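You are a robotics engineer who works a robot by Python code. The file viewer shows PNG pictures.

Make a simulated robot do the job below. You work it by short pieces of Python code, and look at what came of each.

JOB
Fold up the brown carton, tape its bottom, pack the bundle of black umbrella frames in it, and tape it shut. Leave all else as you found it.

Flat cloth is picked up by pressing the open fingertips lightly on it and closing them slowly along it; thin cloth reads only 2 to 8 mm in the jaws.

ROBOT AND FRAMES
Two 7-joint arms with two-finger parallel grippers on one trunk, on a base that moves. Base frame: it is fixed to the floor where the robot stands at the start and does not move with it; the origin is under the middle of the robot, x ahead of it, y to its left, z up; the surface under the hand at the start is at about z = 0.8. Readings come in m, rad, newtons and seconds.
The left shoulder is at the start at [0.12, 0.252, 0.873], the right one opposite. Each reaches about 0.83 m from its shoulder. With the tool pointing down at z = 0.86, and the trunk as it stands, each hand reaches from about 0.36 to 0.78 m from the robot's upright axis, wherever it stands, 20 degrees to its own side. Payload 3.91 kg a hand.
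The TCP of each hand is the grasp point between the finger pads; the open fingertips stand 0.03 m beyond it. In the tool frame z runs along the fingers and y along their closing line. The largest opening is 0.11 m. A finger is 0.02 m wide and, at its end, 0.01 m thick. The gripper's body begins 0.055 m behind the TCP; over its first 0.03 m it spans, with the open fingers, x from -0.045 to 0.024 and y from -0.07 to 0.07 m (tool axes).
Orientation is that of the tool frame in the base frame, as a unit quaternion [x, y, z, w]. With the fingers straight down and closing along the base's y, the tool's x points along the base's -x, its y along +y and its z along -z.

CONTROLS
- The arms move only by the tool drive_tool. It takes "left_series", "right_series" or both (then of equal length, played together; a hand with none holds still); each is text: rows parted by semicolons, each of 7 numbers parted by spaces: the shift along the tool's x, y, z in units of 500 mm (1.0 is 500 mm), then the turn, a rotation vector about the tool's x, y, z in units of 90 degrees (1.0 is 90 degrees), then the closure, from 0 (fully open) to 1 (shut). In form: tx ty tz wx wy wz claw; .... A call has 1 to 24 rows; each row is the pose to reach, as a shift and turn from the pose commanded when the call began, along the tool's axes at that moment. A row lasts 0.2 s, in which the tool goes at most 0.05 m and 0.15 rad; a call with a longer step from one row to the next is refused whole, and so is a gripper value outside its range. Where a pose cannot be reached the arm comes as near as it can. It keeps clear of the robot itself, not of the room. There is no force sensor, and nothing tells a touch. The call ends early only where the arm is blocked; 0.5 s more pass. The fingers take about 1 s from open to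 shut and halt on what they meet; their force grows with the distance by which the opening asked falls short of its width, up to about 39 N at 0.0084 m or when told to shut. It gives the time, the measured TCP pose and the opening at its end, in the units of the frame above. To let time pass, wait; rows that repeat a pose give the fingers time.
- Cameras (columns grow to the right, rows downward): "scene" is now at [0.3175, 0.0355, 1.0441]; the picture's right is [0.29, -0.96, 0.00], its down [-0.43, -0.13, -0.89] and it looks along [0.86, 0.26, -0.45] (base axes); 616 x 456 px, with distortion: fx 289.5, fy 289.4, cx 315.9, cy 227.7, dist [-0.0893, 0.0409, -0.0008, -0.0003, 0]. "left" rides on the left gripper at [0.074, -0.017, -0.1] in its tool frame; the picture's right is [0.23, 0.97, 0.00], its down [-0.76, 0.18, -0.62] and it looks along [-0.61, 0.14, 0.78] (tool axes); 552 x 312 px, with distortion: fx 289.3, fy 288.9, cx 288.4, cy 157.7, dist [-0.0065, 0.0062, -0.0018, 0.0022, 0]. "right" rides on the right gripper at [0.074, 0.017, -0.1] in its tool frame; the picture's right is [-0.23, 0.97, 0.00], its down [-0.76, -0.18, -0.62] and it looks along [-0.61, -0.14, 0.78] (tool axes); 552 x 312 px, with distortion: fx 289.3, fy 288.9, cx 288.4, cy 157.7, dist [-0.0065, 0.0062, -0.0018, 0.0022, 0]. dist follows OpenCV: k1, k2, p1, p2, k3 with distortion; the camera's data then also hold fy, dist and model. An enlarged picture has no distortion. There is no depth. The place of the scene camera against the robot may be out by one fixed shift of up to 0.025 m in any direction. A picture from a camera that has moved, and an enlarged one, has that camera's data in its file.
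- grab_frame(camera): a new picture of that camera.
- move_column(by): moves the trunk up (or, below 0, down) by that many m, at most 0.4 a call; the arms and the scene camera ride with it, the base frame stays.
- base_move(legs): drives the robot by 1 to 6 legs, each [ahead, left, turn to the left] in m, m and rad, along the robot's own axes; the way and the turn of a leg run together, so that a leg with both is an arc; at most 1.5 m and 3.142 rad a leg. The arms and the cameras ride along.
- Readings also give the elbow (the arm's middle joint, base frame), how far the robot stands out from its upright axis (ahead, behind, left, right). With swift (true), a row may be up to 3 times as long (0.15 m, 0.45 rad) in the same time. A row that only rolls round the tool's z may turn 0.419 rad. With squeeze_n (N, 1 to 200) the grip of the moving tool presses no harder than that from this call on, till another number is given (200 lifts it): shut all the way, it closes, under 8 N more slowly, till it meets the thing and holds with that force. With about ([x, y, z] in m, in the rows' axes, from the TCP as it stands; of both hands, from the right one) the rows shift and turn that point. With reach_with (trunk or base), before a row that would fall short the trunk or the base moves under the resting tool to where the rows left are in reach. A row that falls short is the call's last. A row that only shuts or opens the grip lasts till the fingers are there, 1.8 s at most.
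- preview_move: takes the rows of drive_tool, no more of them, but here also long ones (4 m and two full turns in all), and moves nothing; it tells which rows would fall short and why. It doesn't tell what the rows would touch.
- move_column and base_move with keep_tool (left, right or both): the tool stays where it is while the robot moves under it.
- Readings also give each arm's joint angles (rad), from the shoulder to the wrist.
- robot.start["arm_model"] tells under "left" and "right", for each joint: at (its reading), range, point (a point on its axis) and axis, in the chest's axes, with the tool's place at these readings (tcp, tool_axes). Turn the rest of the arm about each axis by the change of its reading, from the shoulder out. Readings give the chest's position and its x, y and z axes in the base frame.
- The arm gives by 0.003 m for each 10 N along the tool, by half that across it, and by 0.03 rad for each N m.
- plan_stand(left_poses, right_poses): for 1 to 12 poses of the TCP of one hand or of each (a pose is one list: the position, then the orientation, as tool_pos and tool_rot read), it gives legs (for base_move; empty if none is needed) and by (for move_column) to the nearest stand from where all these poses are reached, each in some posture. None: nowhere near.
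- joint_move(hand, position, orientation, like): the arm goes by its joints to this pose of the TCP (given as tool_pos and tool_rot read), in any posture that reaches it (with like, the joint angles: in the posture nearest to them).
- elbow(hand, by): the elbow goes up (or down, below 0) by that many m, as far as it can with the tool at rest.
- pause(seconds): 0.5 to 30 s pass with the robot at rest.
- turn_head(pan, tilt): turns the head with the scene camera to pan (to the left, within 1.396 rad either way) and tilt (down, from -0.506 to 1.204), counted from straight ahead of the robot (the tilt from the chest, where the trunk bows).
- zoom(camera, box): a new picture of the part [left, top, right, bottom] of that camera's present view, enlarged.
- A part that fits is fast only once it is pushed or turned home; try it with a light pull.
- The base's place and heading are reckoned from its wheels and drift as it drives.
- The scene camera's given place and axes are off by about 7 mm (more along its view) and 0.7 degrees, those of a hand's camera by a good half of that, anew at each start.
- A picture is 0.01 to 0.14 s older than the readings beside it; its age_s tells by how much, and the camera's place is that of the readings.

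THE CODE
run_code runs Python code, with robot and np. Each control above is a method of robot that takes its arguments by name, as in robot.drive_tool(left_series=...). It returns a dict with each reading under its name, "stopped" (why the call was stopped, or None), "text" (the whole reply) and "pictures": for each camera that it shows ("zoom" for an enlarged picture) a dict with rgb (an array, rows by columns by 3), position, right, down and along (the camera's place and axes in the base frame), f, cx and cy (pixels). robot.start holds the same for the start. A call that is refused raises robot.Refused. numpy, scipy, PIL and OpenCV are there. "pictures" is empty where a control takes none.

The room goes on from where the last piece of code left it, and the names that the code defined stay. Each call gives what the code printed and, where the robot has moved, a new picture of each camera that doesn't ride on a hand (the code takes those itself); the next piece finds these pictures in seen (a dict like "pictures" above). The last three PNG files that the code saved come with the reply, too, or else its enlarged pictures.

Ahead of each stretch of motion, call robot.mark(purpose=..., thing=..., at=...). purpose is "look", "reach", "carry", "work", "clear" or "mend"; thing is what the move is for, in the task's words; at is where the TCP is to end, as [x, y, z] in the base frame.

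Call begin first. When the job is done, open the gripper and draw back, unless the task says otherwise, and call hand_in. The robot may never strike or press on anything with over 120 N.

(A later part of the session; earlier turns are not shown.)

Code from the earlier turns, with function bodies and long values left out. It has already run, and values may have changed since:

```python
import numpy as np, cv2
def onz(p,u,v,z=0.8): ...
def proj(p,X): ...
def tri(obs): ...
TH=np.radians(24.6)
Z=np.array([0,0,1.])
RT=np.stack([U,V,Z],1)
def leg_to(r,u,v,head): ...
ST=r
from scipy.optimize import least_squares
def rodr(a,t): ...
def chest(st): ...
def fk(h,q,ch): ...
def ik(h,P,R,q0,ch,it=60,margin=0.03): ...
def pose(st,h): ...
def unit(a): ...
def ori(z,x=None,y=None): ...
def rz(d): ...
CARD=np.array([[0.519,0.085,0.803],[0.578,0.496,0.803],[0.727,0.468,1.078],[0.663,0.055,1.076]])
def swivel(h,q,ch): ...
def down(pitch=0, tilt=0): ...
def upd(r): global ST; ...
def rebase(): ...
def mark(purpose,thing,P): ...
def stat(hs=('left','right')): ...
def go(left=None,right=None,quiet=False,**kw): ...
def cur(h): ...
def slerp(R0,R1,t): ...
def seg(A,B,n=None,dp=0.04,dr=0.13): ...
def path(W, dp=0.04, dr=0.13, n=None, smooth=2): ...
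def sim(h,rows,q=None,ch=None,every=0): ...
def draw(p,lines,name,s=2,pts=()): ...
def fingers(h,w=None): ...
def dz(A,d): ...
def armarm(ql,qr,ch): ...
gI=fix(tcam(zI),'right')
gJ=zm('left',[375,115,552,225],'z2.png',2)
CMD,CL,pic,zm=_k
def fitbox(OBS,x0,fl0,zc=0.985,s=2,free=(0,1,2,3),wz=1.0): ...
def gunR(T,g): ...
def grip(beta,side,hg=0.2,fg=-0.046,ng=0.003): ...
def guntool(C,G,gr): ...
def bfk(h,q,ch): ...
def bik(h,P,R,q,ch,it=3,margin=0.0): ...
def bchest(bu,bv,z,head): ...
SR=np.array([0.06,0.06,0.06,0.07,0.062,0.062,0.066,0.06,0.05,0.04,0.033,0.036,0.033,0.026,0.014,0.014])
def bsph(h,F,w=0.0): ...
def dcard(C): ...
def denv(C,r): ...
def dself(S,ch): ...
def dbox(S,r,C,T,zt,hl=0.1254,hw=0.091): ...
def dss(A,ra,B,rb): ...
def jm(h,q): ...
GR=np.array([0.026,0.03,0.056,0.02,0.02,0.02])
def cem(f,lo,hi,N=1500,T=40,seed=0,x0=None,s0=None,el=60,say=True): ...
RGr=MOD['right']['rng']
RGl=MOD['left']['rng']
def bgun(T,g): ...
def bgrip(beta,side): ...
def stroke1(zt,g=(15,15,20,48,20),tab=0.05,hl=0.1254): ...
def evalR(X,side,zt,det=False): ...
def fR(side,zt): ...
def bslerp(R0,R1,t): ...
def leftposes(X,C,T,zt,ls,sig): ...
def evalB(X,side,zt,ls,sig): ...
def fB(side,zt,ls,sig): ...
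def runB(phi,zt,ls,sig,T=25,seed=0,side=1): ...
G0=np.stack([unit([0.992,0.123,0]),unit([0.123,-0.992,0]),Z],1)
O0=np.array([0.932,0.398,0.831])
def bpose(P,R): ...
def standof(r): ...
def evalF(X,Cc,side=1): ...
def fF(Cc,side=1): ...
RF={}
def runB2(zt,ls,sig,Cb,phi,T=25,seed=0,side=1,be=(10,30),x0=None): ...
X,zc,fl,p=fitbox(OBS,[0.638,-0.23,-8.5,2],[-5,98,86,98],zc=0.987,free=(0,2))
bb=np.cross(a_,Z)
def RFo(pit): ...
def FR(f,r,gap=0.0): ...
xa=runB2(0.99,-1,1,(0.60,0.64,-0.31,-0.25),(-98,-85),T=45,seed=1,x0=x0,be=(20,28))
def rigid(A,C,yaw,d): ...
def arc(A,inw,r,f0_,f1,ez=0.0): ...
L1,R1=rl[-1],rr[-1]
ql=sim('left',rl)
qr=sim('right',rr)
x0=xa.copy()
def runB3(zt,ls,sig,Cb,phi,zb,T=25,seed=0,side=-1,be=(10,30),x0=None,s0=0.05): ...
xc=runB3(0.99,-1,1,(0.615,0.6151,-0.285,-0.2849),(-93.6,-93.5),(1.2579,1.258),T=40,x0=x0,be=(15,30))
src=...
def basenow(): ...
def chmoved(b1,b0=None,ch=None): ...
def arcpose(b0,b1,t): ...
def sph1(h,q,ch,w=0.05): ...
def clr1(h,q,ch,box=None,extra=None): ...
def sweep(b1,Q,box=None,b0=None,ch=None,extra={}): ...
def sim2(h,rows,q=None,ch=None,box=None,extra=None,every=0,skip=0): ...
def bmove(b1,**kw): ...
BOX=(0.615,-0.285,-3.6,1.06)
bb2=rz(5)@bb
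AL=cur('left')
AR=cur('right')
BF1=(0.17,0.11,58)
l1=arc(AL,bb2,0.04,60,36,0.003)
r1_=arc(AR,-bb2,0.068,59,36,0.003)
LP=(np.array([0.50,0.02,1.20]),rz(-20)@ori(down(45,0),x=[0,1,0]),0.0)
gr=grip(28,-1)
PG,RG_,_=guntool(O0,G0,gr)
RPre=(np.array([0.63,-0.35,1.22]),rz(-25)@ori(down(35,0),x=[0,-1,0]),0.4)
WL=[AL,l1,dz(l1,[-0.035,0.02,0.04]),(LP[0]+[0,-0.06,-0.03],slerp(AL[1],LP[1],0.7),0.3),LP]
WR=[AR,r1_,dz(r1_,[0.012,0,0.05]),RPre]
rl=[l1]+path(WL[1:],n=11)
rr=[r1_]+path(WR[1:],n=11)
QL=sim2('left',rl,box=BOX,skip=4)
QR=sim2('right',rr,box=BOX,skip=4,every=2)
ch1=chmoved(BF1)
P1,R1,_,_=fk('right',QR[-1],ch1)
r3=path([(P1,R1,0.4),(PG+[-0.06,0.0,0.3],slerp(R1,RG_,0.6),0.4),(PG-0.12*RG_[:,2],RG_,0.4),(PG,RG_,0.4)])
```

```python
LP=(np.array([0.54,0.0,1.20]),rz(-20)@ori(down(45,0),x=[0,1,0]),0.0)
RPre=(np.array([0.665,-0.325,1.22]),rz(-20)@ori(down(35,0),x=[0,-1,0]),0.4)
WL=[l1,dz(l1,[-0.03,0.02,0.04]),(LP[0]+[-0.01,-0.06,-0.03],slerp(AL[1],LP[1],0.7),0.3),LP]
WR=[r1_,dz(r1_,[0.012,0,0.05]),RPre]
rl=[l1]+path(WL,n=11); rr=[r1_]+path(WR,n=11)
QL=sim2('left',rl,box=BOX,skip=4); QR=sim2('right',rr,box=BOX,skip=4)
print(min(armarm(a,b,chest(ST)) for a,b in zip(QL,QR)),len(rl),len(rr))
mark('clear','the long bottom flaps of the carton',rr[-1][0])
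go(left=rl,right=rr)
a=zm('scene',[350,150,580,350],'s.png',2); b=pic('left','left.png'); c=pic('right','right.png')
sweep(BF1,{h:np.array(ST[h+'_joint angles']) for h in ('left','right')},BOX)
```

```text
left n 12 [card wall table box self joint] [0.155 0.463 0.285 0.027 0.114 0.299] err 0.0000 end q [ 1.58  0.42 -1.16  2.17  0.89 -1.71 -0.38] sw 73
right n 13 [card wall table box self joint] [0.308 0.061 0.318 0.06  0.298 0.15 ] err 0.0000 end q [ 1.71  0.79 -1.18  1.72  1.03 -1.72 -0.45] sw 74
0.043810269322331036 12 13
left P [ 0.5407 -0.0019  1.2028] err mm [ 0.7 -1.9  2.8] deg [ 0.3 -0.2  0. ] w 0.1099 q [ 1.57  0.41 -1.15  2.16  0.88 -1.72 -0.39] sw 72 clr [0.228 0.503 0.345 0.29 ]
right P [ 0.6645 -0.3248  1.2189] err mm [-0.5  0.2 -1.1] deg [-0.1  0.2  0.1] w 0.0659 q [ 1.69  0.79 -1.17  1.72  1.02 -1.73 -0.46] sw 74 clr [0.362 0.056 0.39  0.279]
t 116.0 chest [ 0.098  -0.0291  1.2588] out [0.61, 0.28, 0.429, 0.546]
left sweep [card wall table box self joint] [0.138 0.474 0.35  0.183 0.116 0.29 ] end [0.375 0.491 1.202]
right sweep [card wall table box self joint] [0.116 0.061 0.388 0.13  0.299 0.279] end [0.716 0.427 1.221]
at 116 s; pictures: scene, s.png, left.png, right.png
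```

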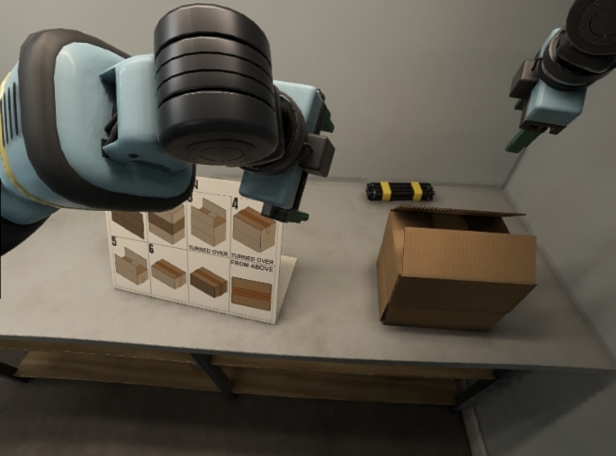

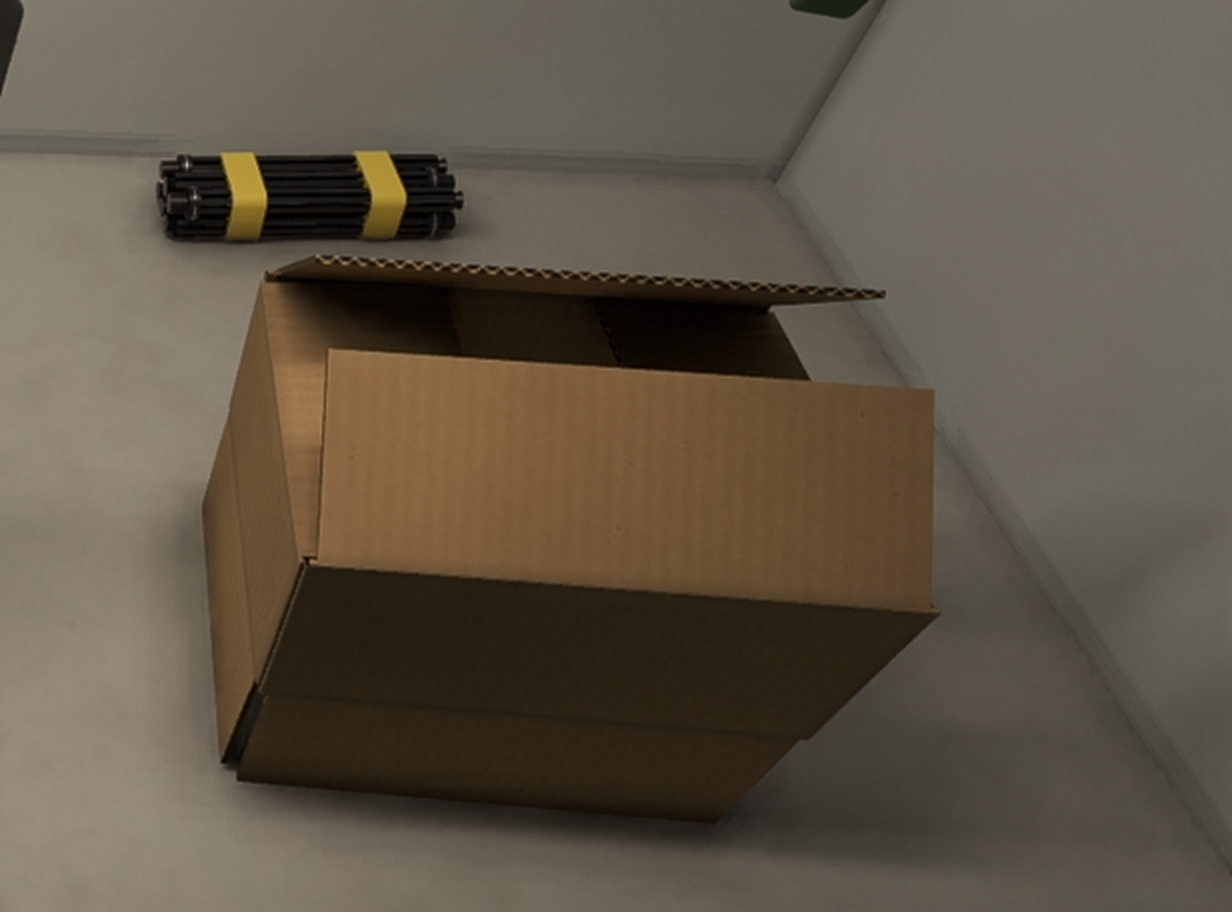

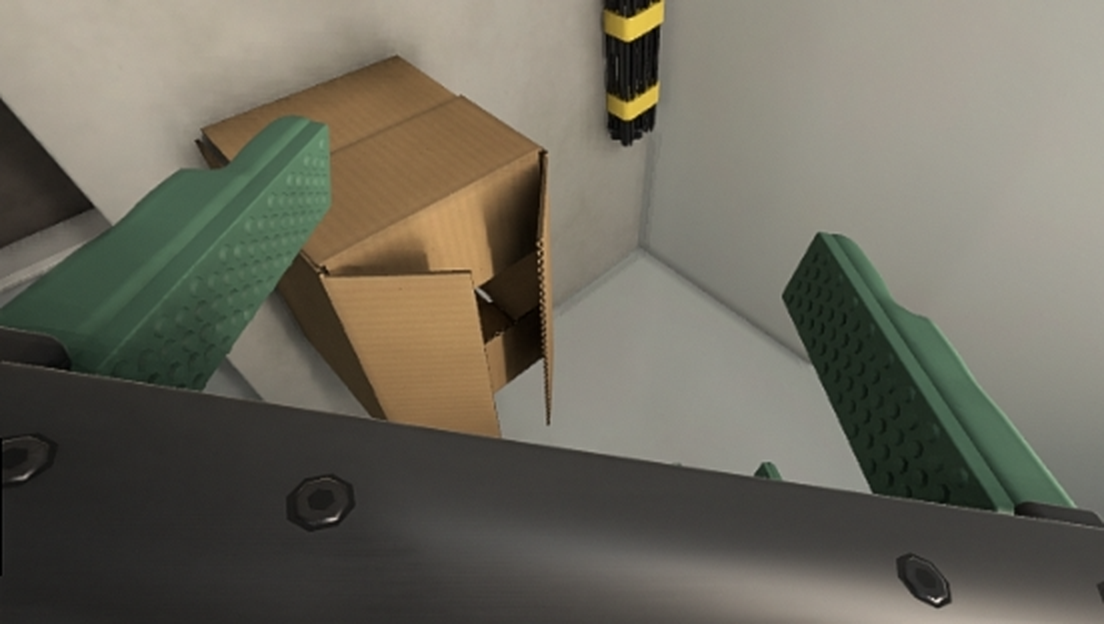

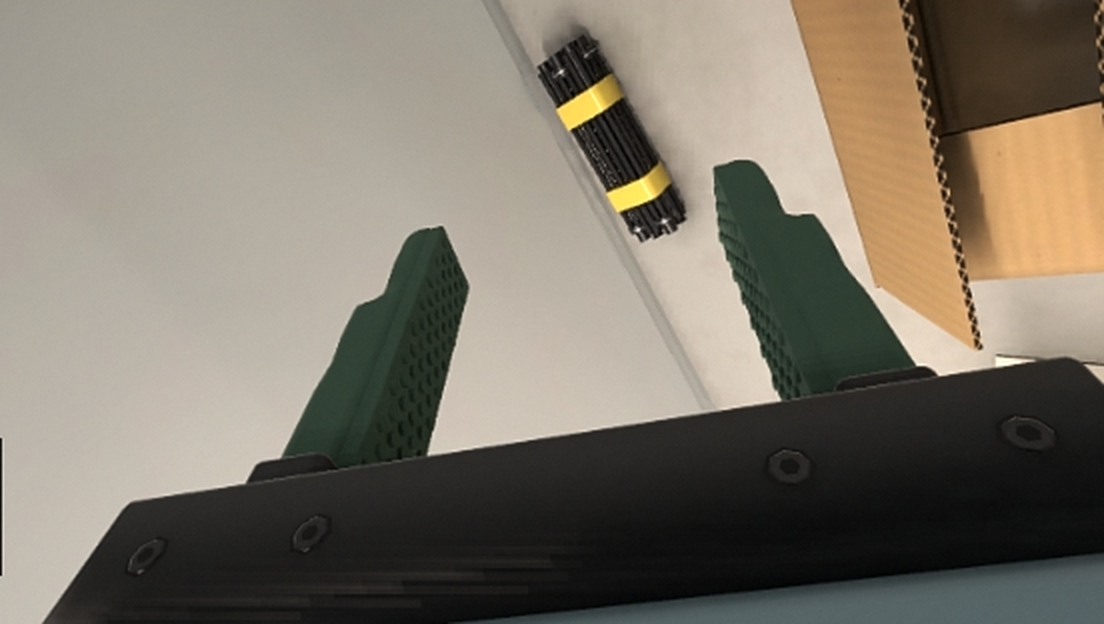

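```python
bu4=zm('right',[250,5,370,130]); bu5=zm('scene',[360,165,445,215])
OBS=[(a,'Ft+',(317,259)),(a,'Ft-',(885,294)),(a,'Nt+',(329,350)),(a,'Nt-',(934,391)),(a,'Nh+',(318,564)),(a,'Nh-',(930,609)),(a,'Fh+',(277,275)),
(b,'Nt+',(471,272)),(b,'Nh+',(327,274)),(b,'Fh+',(541,159)),(b,'Ft+',(539,243)),(b,'Ft-',(548,424)),(c,'Ft+',(979,348)),(c,'Fh+',(881,288))]
def res(y,OBS=OBS):
    C=np.array([y[0],y[1],y[3]]); A_=rz(y[2])@[0,1.,0]; B_=np.cross(A_,Z); r=[]
    for cam,k,uv in OBS:
        s=1 if k[0]=='F' else -1; f=np.radians(y[4] if s>0 else y[5]); P=C+s*y[6]*B_+((1 if k[2]=='+' else -1)*y[7]+s*y[9])*A_
        if k[1]=='t': P=P+y[8]*(-s*np.sin(f)*B_+np.cos(f)*Z)
        r.append((proj(cam,P)[0]-np.array(uv)/2+0.25)/cam['f']*np.linalg.norm(P-cam['position'])*1000)
    return np.concatenate(r)
oo=least_squares(res,[0.615,-0.285,-3.6,0.987,45,45,0.0894,0.118,0.086,0]); print(np.round(oo.x,4)); print(np.round(oo.fun,1))
X,zc,fl,p=fitbox(OBS,[0.615,-0.285,-3.6,1],[45,88,45,88],zc=0.987,free=(0,2))
```

```text
[ 0.6141 -0.284  -2.8728  0.989  43.047  49.6832  0.0844  0.1171  0.0835
  0.0008]
[-0.6  0.5  0.6  1.2  0.1  0.6 -0.5  0.8  0.1 -2.5 -0.8 -1.3 -0.3  0.8
 -0.2  0.7 -1.4  2.4  2.5 -1.6  1.1 -2.8  2.1  1.9  1.5  1.3  0.4 -4.4]
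box [ 0.6154 -0.284  -2.2772 -0.4492  0.989 ] flaps [46.  88.  50.2 88. ]
[-0.2  1.4  0.7  0.3 -1.3  1.7 -0.5  0.  -0.6  1.7  0.7  1.4 -0.8 -2.8
 -2.   1.2 -6.7  4.3  6.5 -3.8  0.4 -3.   3.2  0.3  1.4 -0.3 -5.7 -4.1]
at 116 s; pictures: 301_zoom.png, 302_zoom.png
```

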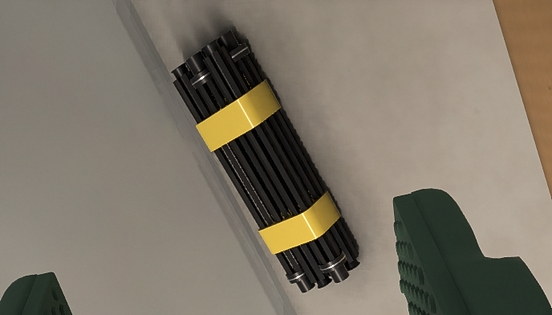

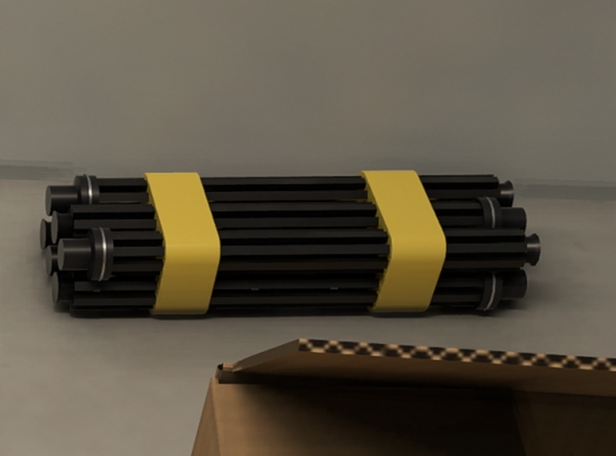

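```python
BOX=(0.615,-0.284,-2.6,1.06)
mark('reach','tape gun',[0.716,0.427,1.22])
r=bmove(BF1); stat()
c=pic('right','right.png'); b=pic('left','left.png')
```

```text
stopped None base [ 0.17   0.109 56.474]
left P [0.389  0.4819 1.2015] err mm [0. 0. 0.] deg [0. 0. 0.] w 0.1099 q [ 1.57  0.41 -1.15  2.16  0.88 -1.72 -0.39] sw 72 clr [0.374 0.642 0.41  0.29 ]
right P [0.7285 0.4097 1.2194] err mm [0. 0. 0.] deg [0. 0. 0.] w 0.0659 q [ 1.69  0.79 -1.17  1.72  1.02 -1.73 -0.45] sw 74 clr [0.113 0.267 0.382 0.281]
t 119.0 chest [0.1666 0.0973 1.2579] out [0.61, 0.28, 0.429, 0.546]
at 119 s; pictures: scene, right.png, left.png
```

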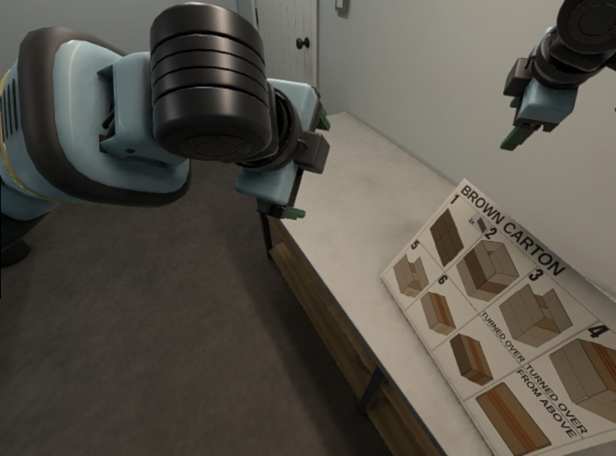

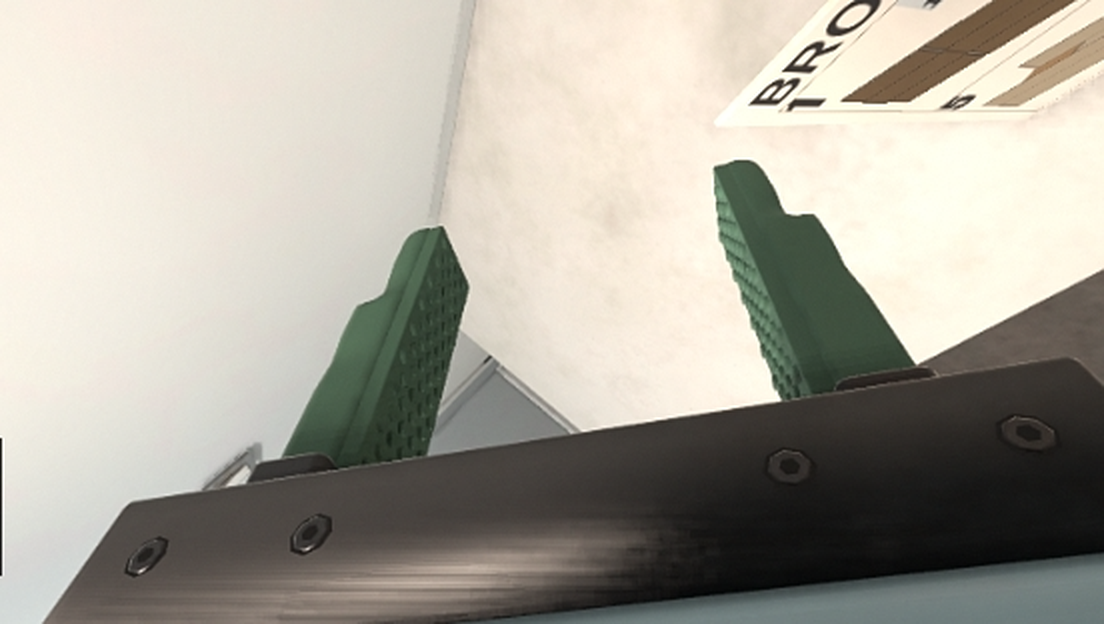

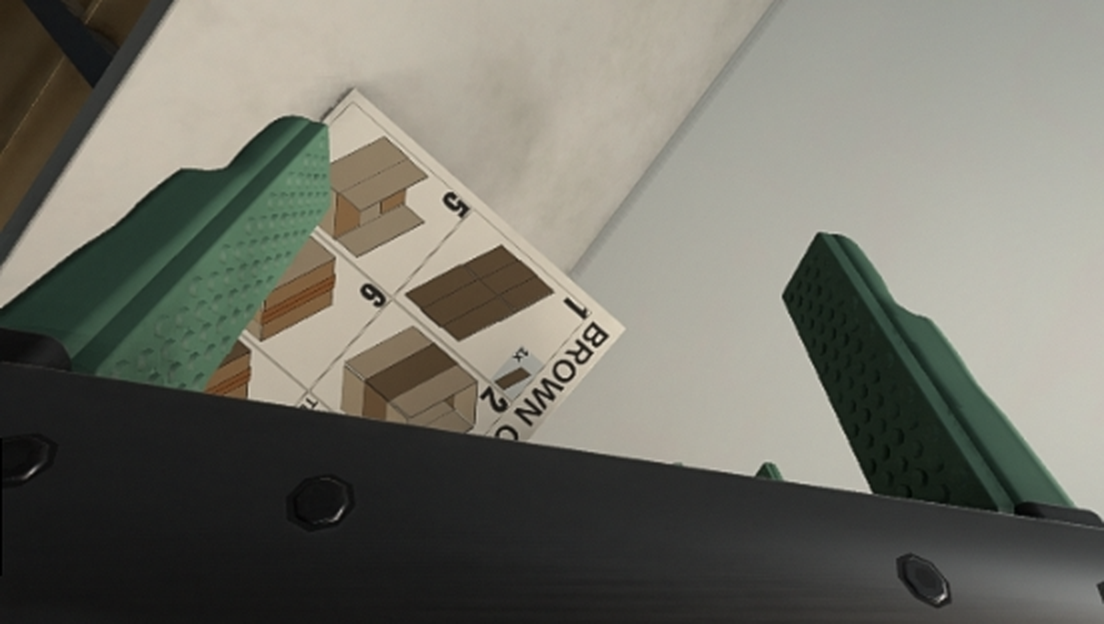

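```python
a=pic('scene')
print(tri([(b,626/2-.25,328/2-.25),(c,715/2-.25,125/2-.25),(a,465,179)]),CARD[2]); print(tri([(b,355/2-.25,88/2-.25),(a,380,277)]),onz(b,355/2,88/2,0.803),CARD[1])
z1=zm('scene',[430,290,616,456],'z1.png',2)
```

```text
(array([0.742 , 0.4612, 1.0658]), [0.003, 0.0018, 0.0037]) [0.727 0.468 1.078]
(array([0.5868, 0.4848, 0.8172]), [0.003, 0.003]) [0.6007 0.4851 0.803 ] [0.578 0.496 0.803]
at 119 s; pictures: z1.png
```

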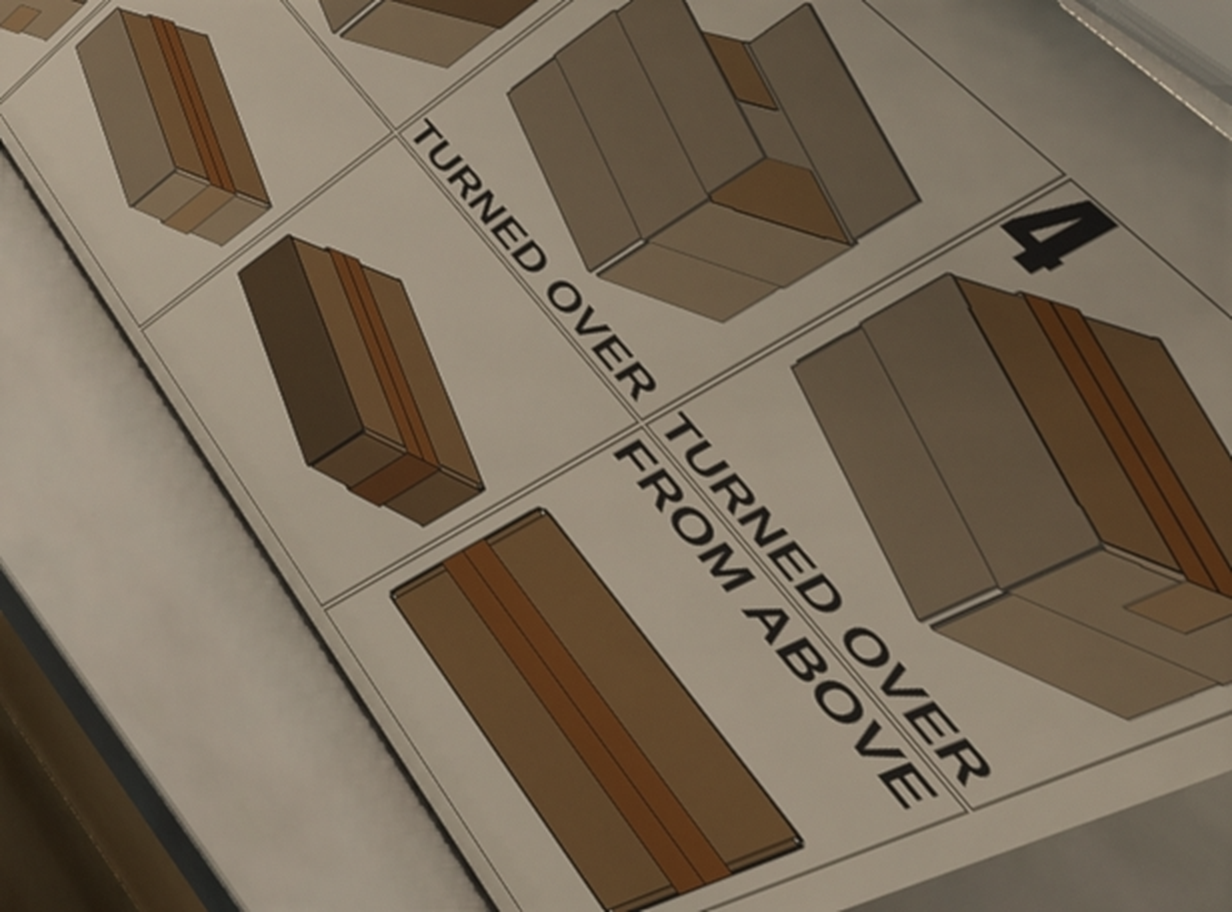

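```python
A=cur('right'); gr=grip(28,-1); PG,RG_,_=guntool(O0+[0.01,-0.008,0],G0,gr)
Rv=G0@grip(14,-1)[1]; Rv=rodr(G0[:,1],np.radians(6))@Rv
print(np.round(Rv,2))
V=(np.array([0.885,0.11,1.05]),Rv,0.4)
rows=path([A,(np.array([0.85,0.22,1.19]),slerp(A[1],Rv,0.6),0.4),V])
Q=sim2('right',rows,box=BOX,every=2)
r4=path([V,(PG-0.08*RG_[:,2],RG_,0.4),(PG,RG_,0.4)]); Q2=sim2('right',r4,Q[-1],box=BOX,every=2)
```

```text
[[ 0.14 -0.99  0.07]
 [-0.96 -0.12  0.25]
 [-0.24 -0.1  -0.96]]
0 [ 1.67  0.88 -1.13  1.74  1.08 -1.72 -0.46] sw 73 [0.118 0.264 0.383 0.188 0.316 0.291] e 0.0000
2 [ 1.61  1.07 -1.07  1.76  1.21 -1.69 -0.49] sw 72 [0.132 0.226 0.372 0.162 0.349 0.322] e 0.0000
4 [ 1.54  1.25 -1.03  1.73  1.33 -1.63 -0.54] sw 73 [0.148 0.176 0.351 0.131 0.384 0.381] e 0.0000
6 [ 1.43  1.4  -1.04  1.68  1.46 -1.51 -0.6 ] sw 78 [0.15  0.137 0.307 0.118 0.401 0.501] e 0.0000
8 [ 1.3   1.52 -1.11  1.63  1.57 -1.34 -0.66] sw 87 [0.14  0.112 0.248 0.119 0.409 0.666] e 0.0000
right n 10 [card wall table box self joint] [0.118 0.1   0.217 0.117 0.316 0.291] err 0.0000 end q [ 1.25  1.55 -1.15  1.58  1.64 -1.26 -0.71] sw 92
0 [ 1.2   1.51 -1.2   1.49  1.71 -1.15 -0.79] sw 95 [0.148 0.087 0.181 0.11  0.417 0.858] e 0.0000
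2 [ 1.1   1.36 -1.24  1.23  1.91 -0.99 -1.02] sw 100 [0.13  0.062 0.108 0.079 0.425 0.954] e 0.0001
4 [ 1.02  1.16 -1.24  0.93  2.05 -0.94 -1.24] sw 100 [0.087 0.051 0.037 0.058 0.42  0.814] e 0.0001
right n 6 [card wall table box self joint] [0.057 0.051 0.002 0.058 0.412 0.761] err 0.0001 end q [ 1.01  1.05 -1.24  0.8   2.06 -0.92 -1.3 ] sw 99
at 119 s; pictures: none, as the robot has not moved
```

```python
mark('reach','tape gun',V[0])
go(right=rows)
c=pic('right','right.png'); gL=c
```

```text
right P [0.8841 0.1094 1.0486] err mm [-0.9 -0.6 -1.4] deg [-0.1 -0.2 -0.1] w 0.0659 q [ 1.18  1.56 -1.09  1.6   1.64 -1.25 -0.7 ] sw 92 clr [0.134 0.093 0.292 0.752]
t 121.5 chest [0.1675 0.0985 1.2587] out [0.498, 0.28, 0.43, 0.667]
at 122 s; pictures: scene, right.png
```

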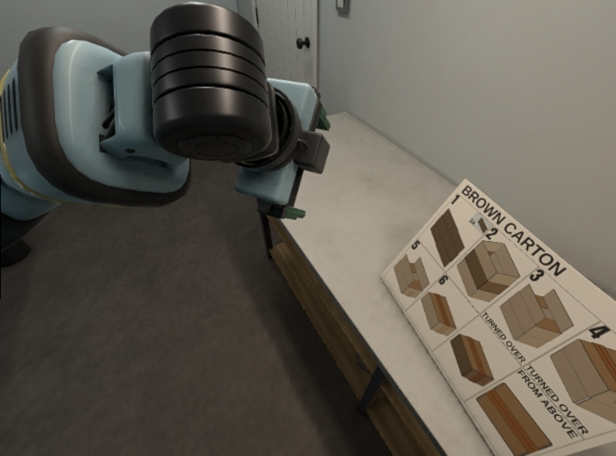

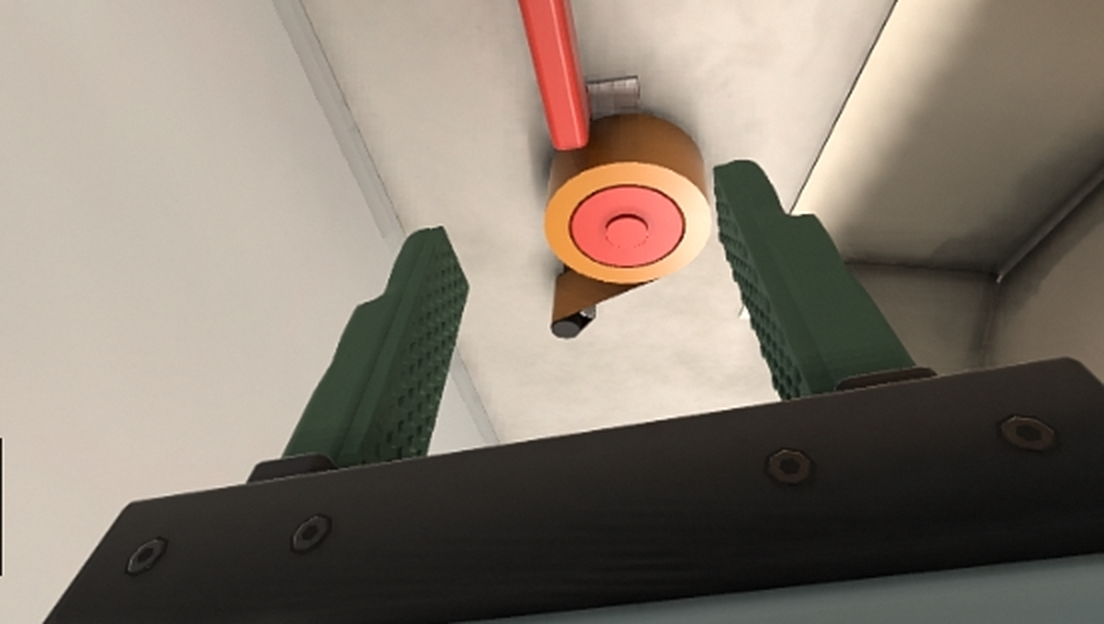

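```python
g1=zm('right',[225,0,385,90],'z1.png',2); g2=zm('right',[250,115,350,172],'z2.png',2); g3=zm('right',[240,55,400,145],'z3.png',2)
print(g1['position'])
```

```text
[0.8704 0.0156 1.1226]
at 122 s; pictures: z1.png, z2.png, z3.png
```

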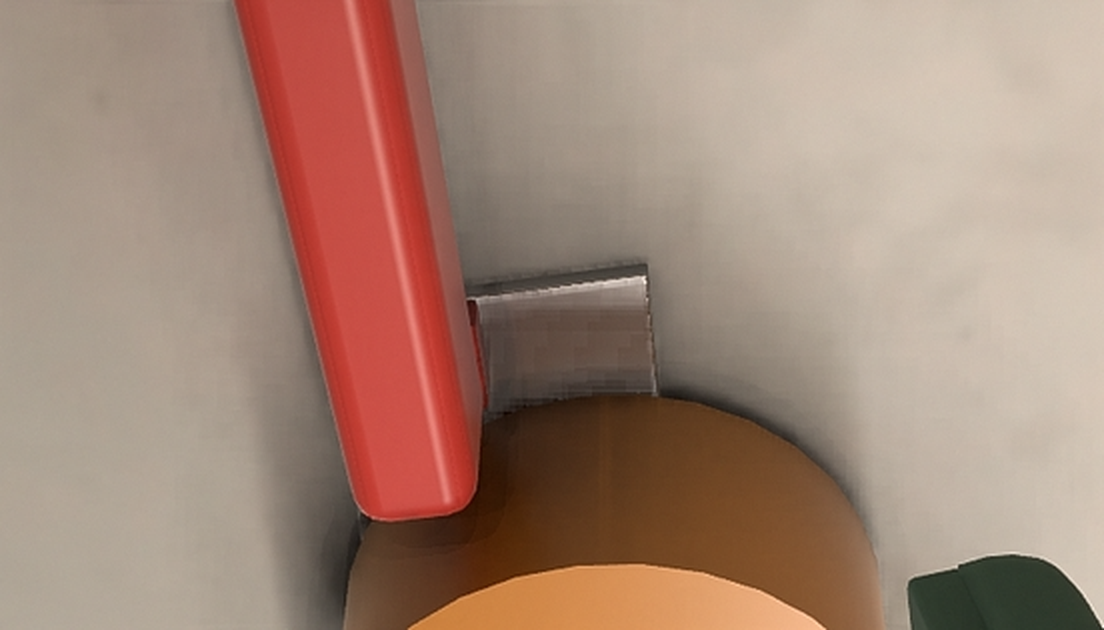

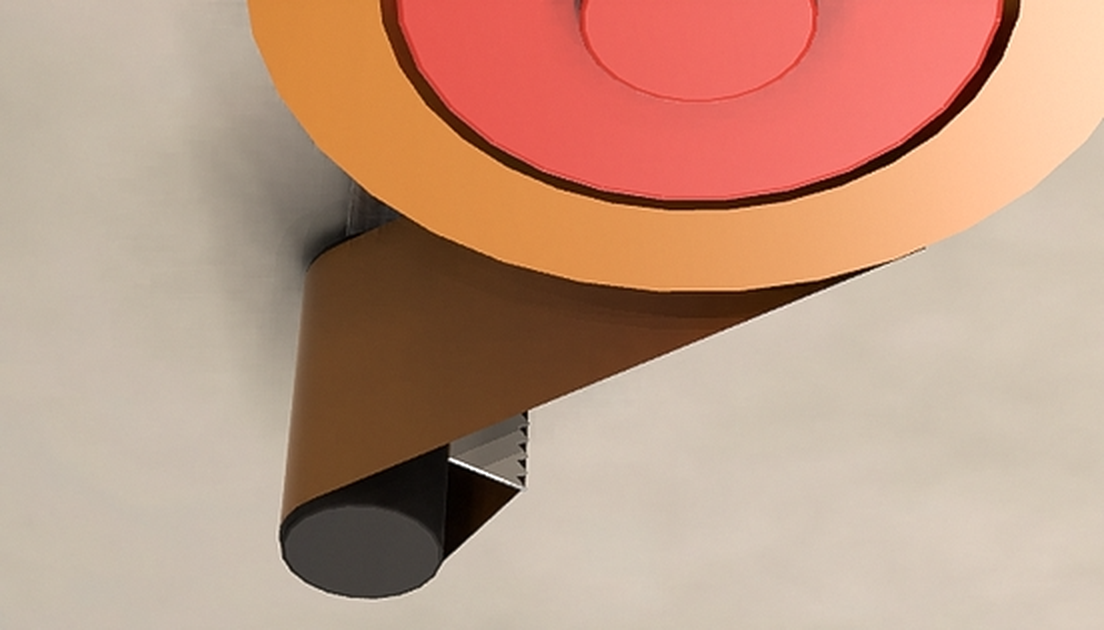

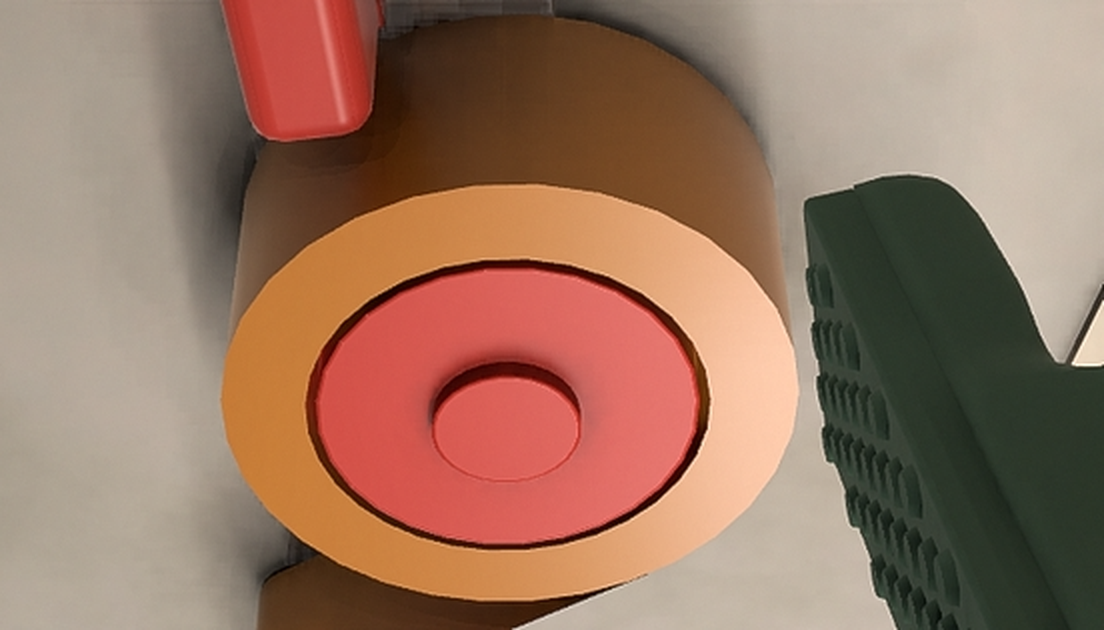

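```python
def o2(cam,uv,z): return onz(cam,uv[0]/2-0.25,uv[1]/2-0.25,z)
def circ(P):
    P=np.array(P)[:,:2]; A=np.c_[2*P,np.ones(len(P))]; s=np.linalg.lstsq(A,(P**2).sum(1),rcond=None)[0]; return s[:2],np.sqrt(s[2]+s[0]**2+s[1]**2)
for z in (0.855,):
    print('roll',circ([o2(g3,uv,z) for uv in [(221,400),(520,183),(798,395),(500,601),(300,250),(720,242),(320,546),(700,550)]]))
    print('roll J',circ([o2(gJ,uv,z) for uv in [(580,408),(688,473),(1020,323),(900,258),(700,302),(900,432)]]))
    print('roller',circ([o2(g2,uv,z+0.001) for uv in [(282,545),(355,506),(441,555),(370,599)]]))
    print('blade tip',o2(g2,(523,489),z),'blade root',o2(g2,(448,459),z),'tape on roller',o2(g2,(441,562),z))
zt_=0.847
L=[o2(g1,uv,zt_-0.002) for uv in [(237,0),(357,505)]]; Rr=[o2(g1,uv,zt_-0.002) for uv in [(398,0),(474,495)]]; print(L,Rr,o2(g1,(415,519),zt_))
print('plate',o2(g1,(647,275),0.805),o2(g1,(657,392),0.805),o2(g1,(478,298),0.805), 'J',o2(gJ,(527,175),0.805),'I',o2(gI,(703,219),0.805))
print('card base',o2(c,(897,0),0.803),o2(c,(790,210),0.803),'wall',o2(c,(302,0),0.802),o2(c,(497,440),0.802))
```

```text
roll (array([0.8791, 0.283 ]), np.float64(0.05363212412759743))
roll J (array([0.8834, 0.2881]), np.float64(0.05312999555044194))
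roller (array([0.9323, 0.3935]), np.float64(0.011749348537988674))
blade tip [0.9076 0.3797 0.855 ] blade root [0.9176 0.3722 0.855 ] tape on roller [0.9211 0.3974 0.855 ]
[array([0.925 , 0.1401, 0.845 ]), array([0.9199, 0.2228, 0.845 ])] [array([0.9032, 0.1418, 0.845 ]), array([0.9001, 0.2221, 0.845 ])] [0.9102 0.2247 0.847 ]
plate [0.8707 0.2087 0.805 ] [0.8694 0.2318 0.805 ] [0.9    0.2109 0.805 ] J [0.8753 0.2134 0.805 ] I [0.8722 0.2149 0.805 ]
card base [0.7362 0.1755 0.803 ] [0.7628 0.3213 0.803 ] wall [1.0535 0.15   0.802 ] [1.0682 0.7218 0.802 ]
at 122 s; pictures: none, as the robot has not moved
```

```python
G0=np.stack([unit([0.9986,0.052,0]),unit([0.052,-0.9986,0]),Z],1); O0=np.array([0.9323,0.3935,0.8305])
gr=grip(28,-1,hg=0.21,fg=-0.0314,ng=0.007); PG,RG_,_=guntool(O0,G0,gr); print(PG)
A=cur('right'); rows=path([A,(PG-0.11*RG_[:,2],RG_,0.4),(PG-0.035*RG_[:,2],RG_,0.42)],dp=0.035)
sim2('right',rows,box=BOX)
mark('reach','tape gun',PG)
go(right=rows)
c=pic('right','right.png')
hl_=[[O0+G0@[-0.0314+s*0.011,h_,0.0165] for s,h_ in ((1,0.168),(1,0.295),(-1,0.295),(-1,0.168),(1,0.168))]]
cir=lambda f_,h_,r_,n_:[O0+G0@[f_+r_*np.cos(t),h_+r_*np.sin(t),n_] for t in np.linspace(0,2*np.pi,25)]
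draw(c,hl_+[cir(-0.0589,0.1076,0.0535,0.0245),cir(0,0,0.012,0.0255)]+fingers('right'),'right.png')
```

```text
[0.9119 0.1822 0.8375]
right n 6 [card wall table box self joint] [0.094 0.062 0.037 0.053 0.416 0.855] err 0.0000 end q [ 0.97  1.22 -1.22  1.06  2.01 -0.85 -1.1 ] sw 102
right P [0.9119 0.1656 0.8702] err mm [-0.8 -0.1  1.8] deg [-0.1 -0.1  0.4] w 0.064 q [ 1.    1.22 -1.26  1.06  2.03 -0.85 -1.11] sw 103 clr [0.088 0.056 0.102 0.836]
t 123.3 chest [0.1658 0.0969 1.2594] out [0.501, 0.28, 0.43, 0.697]
at 123 s; pictures: scene, right.png
```

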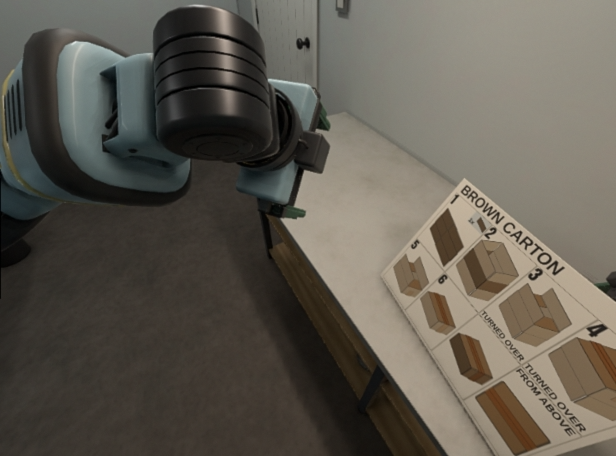

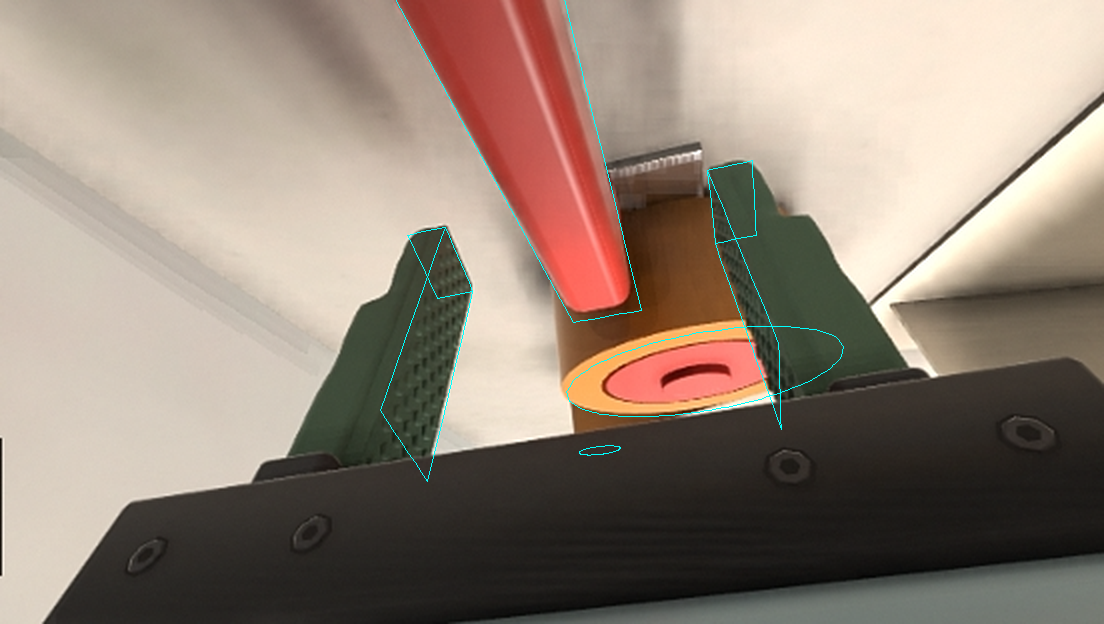

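```python
A=cur('right'); B=(PG+[0.0005,0,-0.0025],RG_,0.5)
mark('reach','tape gun',B[0])
go(right=seg(A,B,2)+[(B[0],B[1],1.0)],squeeze_n=200)
c=pic('right','right.png'); gM=c; STg=dict(ST)
draw(c,hl_+[cir(-0.0589,0.1076,0.0535,0.0245),cir(0,0,0.012,0.0255)]+fingers('right'),'right.png')
```

```text
right P [0.9122 0.1826 0.8361] err mm [-0.1  0.5  1.1] deg [-0.2 -0.  -0.2] w 0.0218 q [ 0.97  1.11 -1.25  0.93  2.03 -0.83 -1.15] sw 102 clr [0.062 0.056 0.069 0.832]
t 124.8 chest [0.1659 0.0972 1.2594] out [0.502, 0.28, 0.43, 0.686]
at 125 s; pictures: scene, right.png
```

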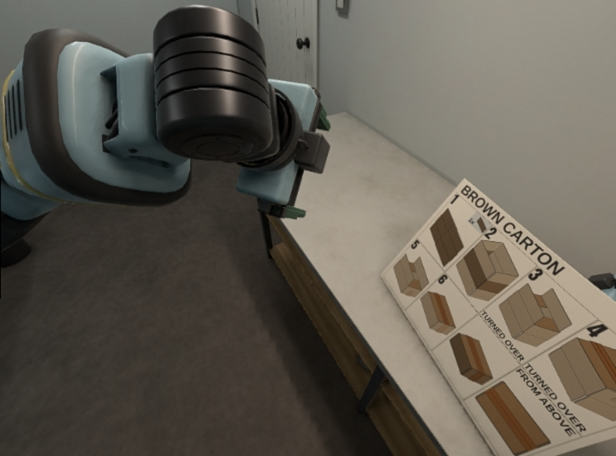

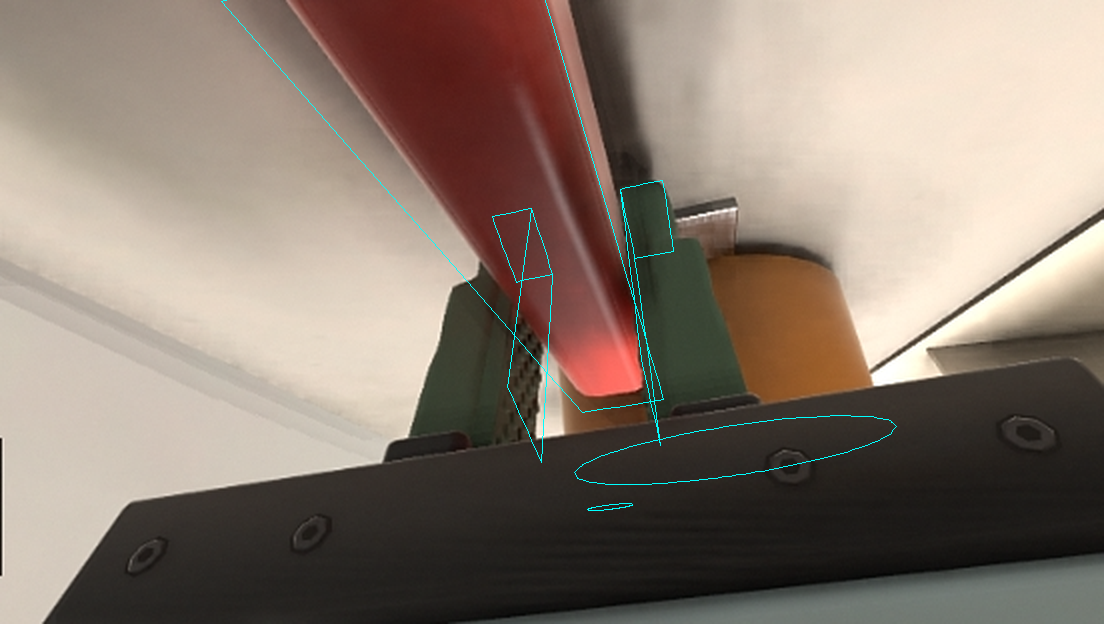

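```python
Pm,Rm=pose(ST,'right'); GO=Rm.T@(O0-Pm); GT=Rm.T@G0; GUN_HOME=(Pm.copy(),Rm.copy(),basenow(),np.array(ST['right_joint angles']))
GS=np.array([[0,0,0],[-0.02,0.035,0],[-0.059,0.1076,0],[-0.031,0.18,0],[-0.031,0.23,0],[-0.031,0.28,0]])
def gunextra(): return (GO+GS@GT.T,GR)
def gtool(O,G):
    R=G@GT.T; return (np.array(O)-R@GO,R,1.0)
def gunof(A): return A[0]+A[1]@GO,A[1]@GT
BT1=(0.12,0.06,-20.7); Tt=rz(BOX[2])@np.array([0,1.,0]); Cb=np.array([BOX[0],BOX[1],0])
chT=chmoved(BT1); S0=gtool(Cb-Tt*0.185+Z*0.935,gunR(Tt,15))
qS,e=ik('right',S0[0],S0[1],xc[8:15],chT); print('start q',np.round(qS,2),e,S0[0],clr1('right',qS,chT,BOX,gunextra()))
A=cur('right'); up=[dz(A,[0,0,0.06]),dz(A,[-0.03,-0.02,0.2])]
Qu=sim2('right',path([A]+up),box=BOX,extra=gunextra(),skip=2)
ch=chest(ST)
for t in (0.4,0.55,0.7,0.85,1.0):
    qm=Qu[-1]*(1-t)+qS*t; P_,R_,_,_=fk('right',qm,ch); O_,G_=gunof((P_,R_)); P2,R2_,_,_=fk('right',qm,chT)
    print(t,np.round(P_,3),'roller',np.round(O_,3),'n',np.round(G_[:,2],2),'| after',np.round(P2,3),np.round(gunof((P2,R2_))[0],3),np.round(clr1('right',qm,chT,BOX,gunextra()),3))
```

```text
start q [ 1.66  0.98 -1.57  1.72  0.69 -0.68 -2.44] 2.7025681378875712e-05 [ 0.6021 -0.4443  1.1454] [0.4461 0.0614 0.107  0.0327 0.3603 0.5598]
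right n 6 [card wall table box self joint] [0.105 0.072 0.073 0.076 0.417 0.931] err 0.0000 end q [ 1.23  1.48 -1.2   1.48  1.87 -1.08 -0.75] sw 93
0.4 [0.873 0.279 1.039] roller [0.739 0.427 0.969] n [-0.63 -0.25  0.74] | after [ 0.441 -0.588  1.039] [ 0.555 -0.424  0.969] [ 0.465 -0.042  0.121 -0.009  0.4    0.937]
0.55 [0.86  0.328 1.057] roller [0.715 0.424 0.936] n [-0.71 -0.46  0.53] | after [ 0.486 -0.564  1.057] [ 0.547 -0.401  0.936] [ 0.444 -0.016  0.108 -0.031  0.392  0.901]
0.7 [0.839 0.377 1.082] roller [0.721 0.423 0.912] n [-0.67 -0.67  0.32] | after [ 0.529 -0.533  1.082] [ 0.547 -0.407  0.912] [ 0.451  0.031  0.084 -0.025  0.384  0.865]
0.85 [0.809 0.425 1.112] roller [0.752 0.435 0.908] n [-0.51 -0.85  0.13] | after [ 0.569 -0.493  1.112] [ 0.566 -0.435  0.908] [0.477 0.055 0.08  0.002 0.374 0.814]
1.0 [0.769 0.468 1.145] roller [0.794 0.467 0.935] n [-0.27 -0.96 -0.  ] | after [ 0.602 -0.444  1.145] [ 0.607 -0.469  0.935] [0.446 0.061 0.107 0.033 0.36  0.56 ]
at 125 s; pictures: none, as the robot has not moved
```

```python
def carry(A,b_from,b_to):
    Rz=rz(b_to[2]-b_from[2]); return (np.array([b_to[0],b_to[1],0])+Rz@(A[0]-np.array([b_from[0],b_from[1],0])),Rz@A[1],A[2])
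bn=basenow()
K=gtool([0.63,-0.44,1.15],rodr(Tt,np.radians(-12))@gunR(Tt,15)); K0=carry(K,BT1,bn); print(K[0],K0[0],gunof(K0)[0],gunof(K)[1][:,1])
W=[A,dz(A,[0,0,0.08]),(A[0]+[-0.04,0.03,0.25],slerp(A[1],K0[1],0.15),1.0),(A[0]+[-0.09,0.14,0.42],slerp(A[1],K0[1],0.6),1.0),K0]
rows=path(W,dp=0.042); Q=sim2('right',rows,box=BOX,extra=gunextra(),skip=2,every=2)
ql=np.array(ST['left_joint angles']); print('armarm',min(armarm(ql,q,ch) for q in Q))
sweep(BT1,dict(left=ql,right=Q[-1]),BOX,extra={'right':gunextra()})
r5=path([K,dz(S0,[0,-0.01,0.1]),S0]); Q5=sim2('right',r5,Q[-1],chT,BOX,gunextra(),every=2)
```

```text
[ 0.5819 -0.4135  1.3547] [0.7345 0.455  1.3547] [0.771 0.496 1.15 ] [-0.1889  0.2677  0.9448]
0 [ 1.03  1.19 -1.26  1.05  1.99 -0.86 -1.06] sw 101 [0.089 0.063 0.012 0.06  0.417 0.874] e 0.0001
2 [ 1.17  1.32 -1.28  1.31  1.81 -0.93 -0.9 ] sw 97 [0.114 0.079 0.087 0.083 0.418 1.052] e 0.0001
4 [ 1.3   1.39 -1.25  1.53  1.61 -1.04 -0.82] sw 91 [0.095 0.107 0.152 0.103 0.41  0.962] e 0.0000
6 [ 1.4   1.39 -1.21  1.66  1.45 -1.15 -0.84] sw 86 [0.06  0.13  0.191 0.112 0.402 0.851] e 0.0000
8 [ 1.47  1.37 -1.19  1.75  1.31 -1.23 -0.92] sw 82 [0.041 0.134 0.217 0.118 0.395 0.762] e 0.0000
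10 [ 1.52  1.33 -1.17  1.82  1.2  -1.28 -1.04] sw 80 [0.017 0.14  0.237 0.124 0.388 0.697] e 0.0000
12 [ 1.57  1.3  -1.17  1.86  1.09 -1.3  -1.18] sw 79 [0.002 0.148 0.254 0.131 0.371 0.65 ] e 0.0000
14 [ 1.61  1.26 -1.17  1.9   1.   -1.3  -1.33] sw 78 [-0.007  0.161  0.261  0.138  0.355  0.612] e 0.0000
16 [ 1.65  1.21 -1.18  1.93  0.93 -1.28 -1.5 ] sw 77 [-0.008  0.178  0.264  0.147  0.34   0.588] e 0.0000
18 [ 1.68  1.17 -1.19  1.94  0.86 -1.24 -1.68] sw 77 [-0.004  0.2    0.268  0.157  0.327  0.576] e 0.0000
20 [ 1.72  1.13 -1.21  1.93  0.82 -1.18 -1.87] sw 77 [0.004 0.202 0.274 0.168 0.317 0.579] e 0.0000
22 [ 1.75  1.08 -1.23  1.91  0.79 -1.1  -2.07] sw 77 [0.017 0.201 0.284 0.181 0.309 0.599] e 0.0000
24 [ 1.79  1.03 -1.26  1.87  0.81 -1.01 -2.3 ] sw 78 [0.036 0.2   0.3   0.187 0.305 0.639] e 0.0000
26 [ 1.84  0.97 -1.29  1.81  0.86 -0.91 -2.56] sw 78 [0.064 0.202 0.322 0.192 0.304 0.443] e 0.0000
right n 27 [card wall table box self joint] [-0.008  0.079  0.087  0.083  0.304  0.443] err 0.0001 end q [ 1.84  0.97 -1.29  1.81  0.86 -0.91 -2.56] sw 78
armarm 0.2337206559280208
left sweep [card wall table box self joint] [0.126 0.432 0.35  0.136 0.12  0.295] end [ 0.533 -0.07   1.201]
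right sweep [card wall table box self joint] [0.064 0.063 0.322 0.064 0.304 0.443] end [ 0.582 -0.414  1.355]
0 [ 1.81  0.98 -1.32  1.78  0.89 -0.89 -2.6 ] sw 79 [0.485 0.062 0.286 0.042 0.318 0.4  ] e 0.0000
2 [ 1.74  0.98 -1.37  1.71  0.92 -0.84 -2.67] sw 82 [0.479 0.062 0.215 0.036 0.343 0.331] e 0.0000
4 [ 1.62  0.98 -1.41  1.71  0.8  -0.76 -2.59] sw 85 [0.457 0.061 0.143 0.037 0.36  0.409] e 0.0000
right n 6 [card wall table box self joint] [0.446 0.061 0.107 0.031 0.318 0.331] err 0.0000 end q [ 1.55  0.98 -1.42  1.72  0.7  -0.72 -2.52] sw 86
at 125 s; pictures: none, as the robot has not moved
```

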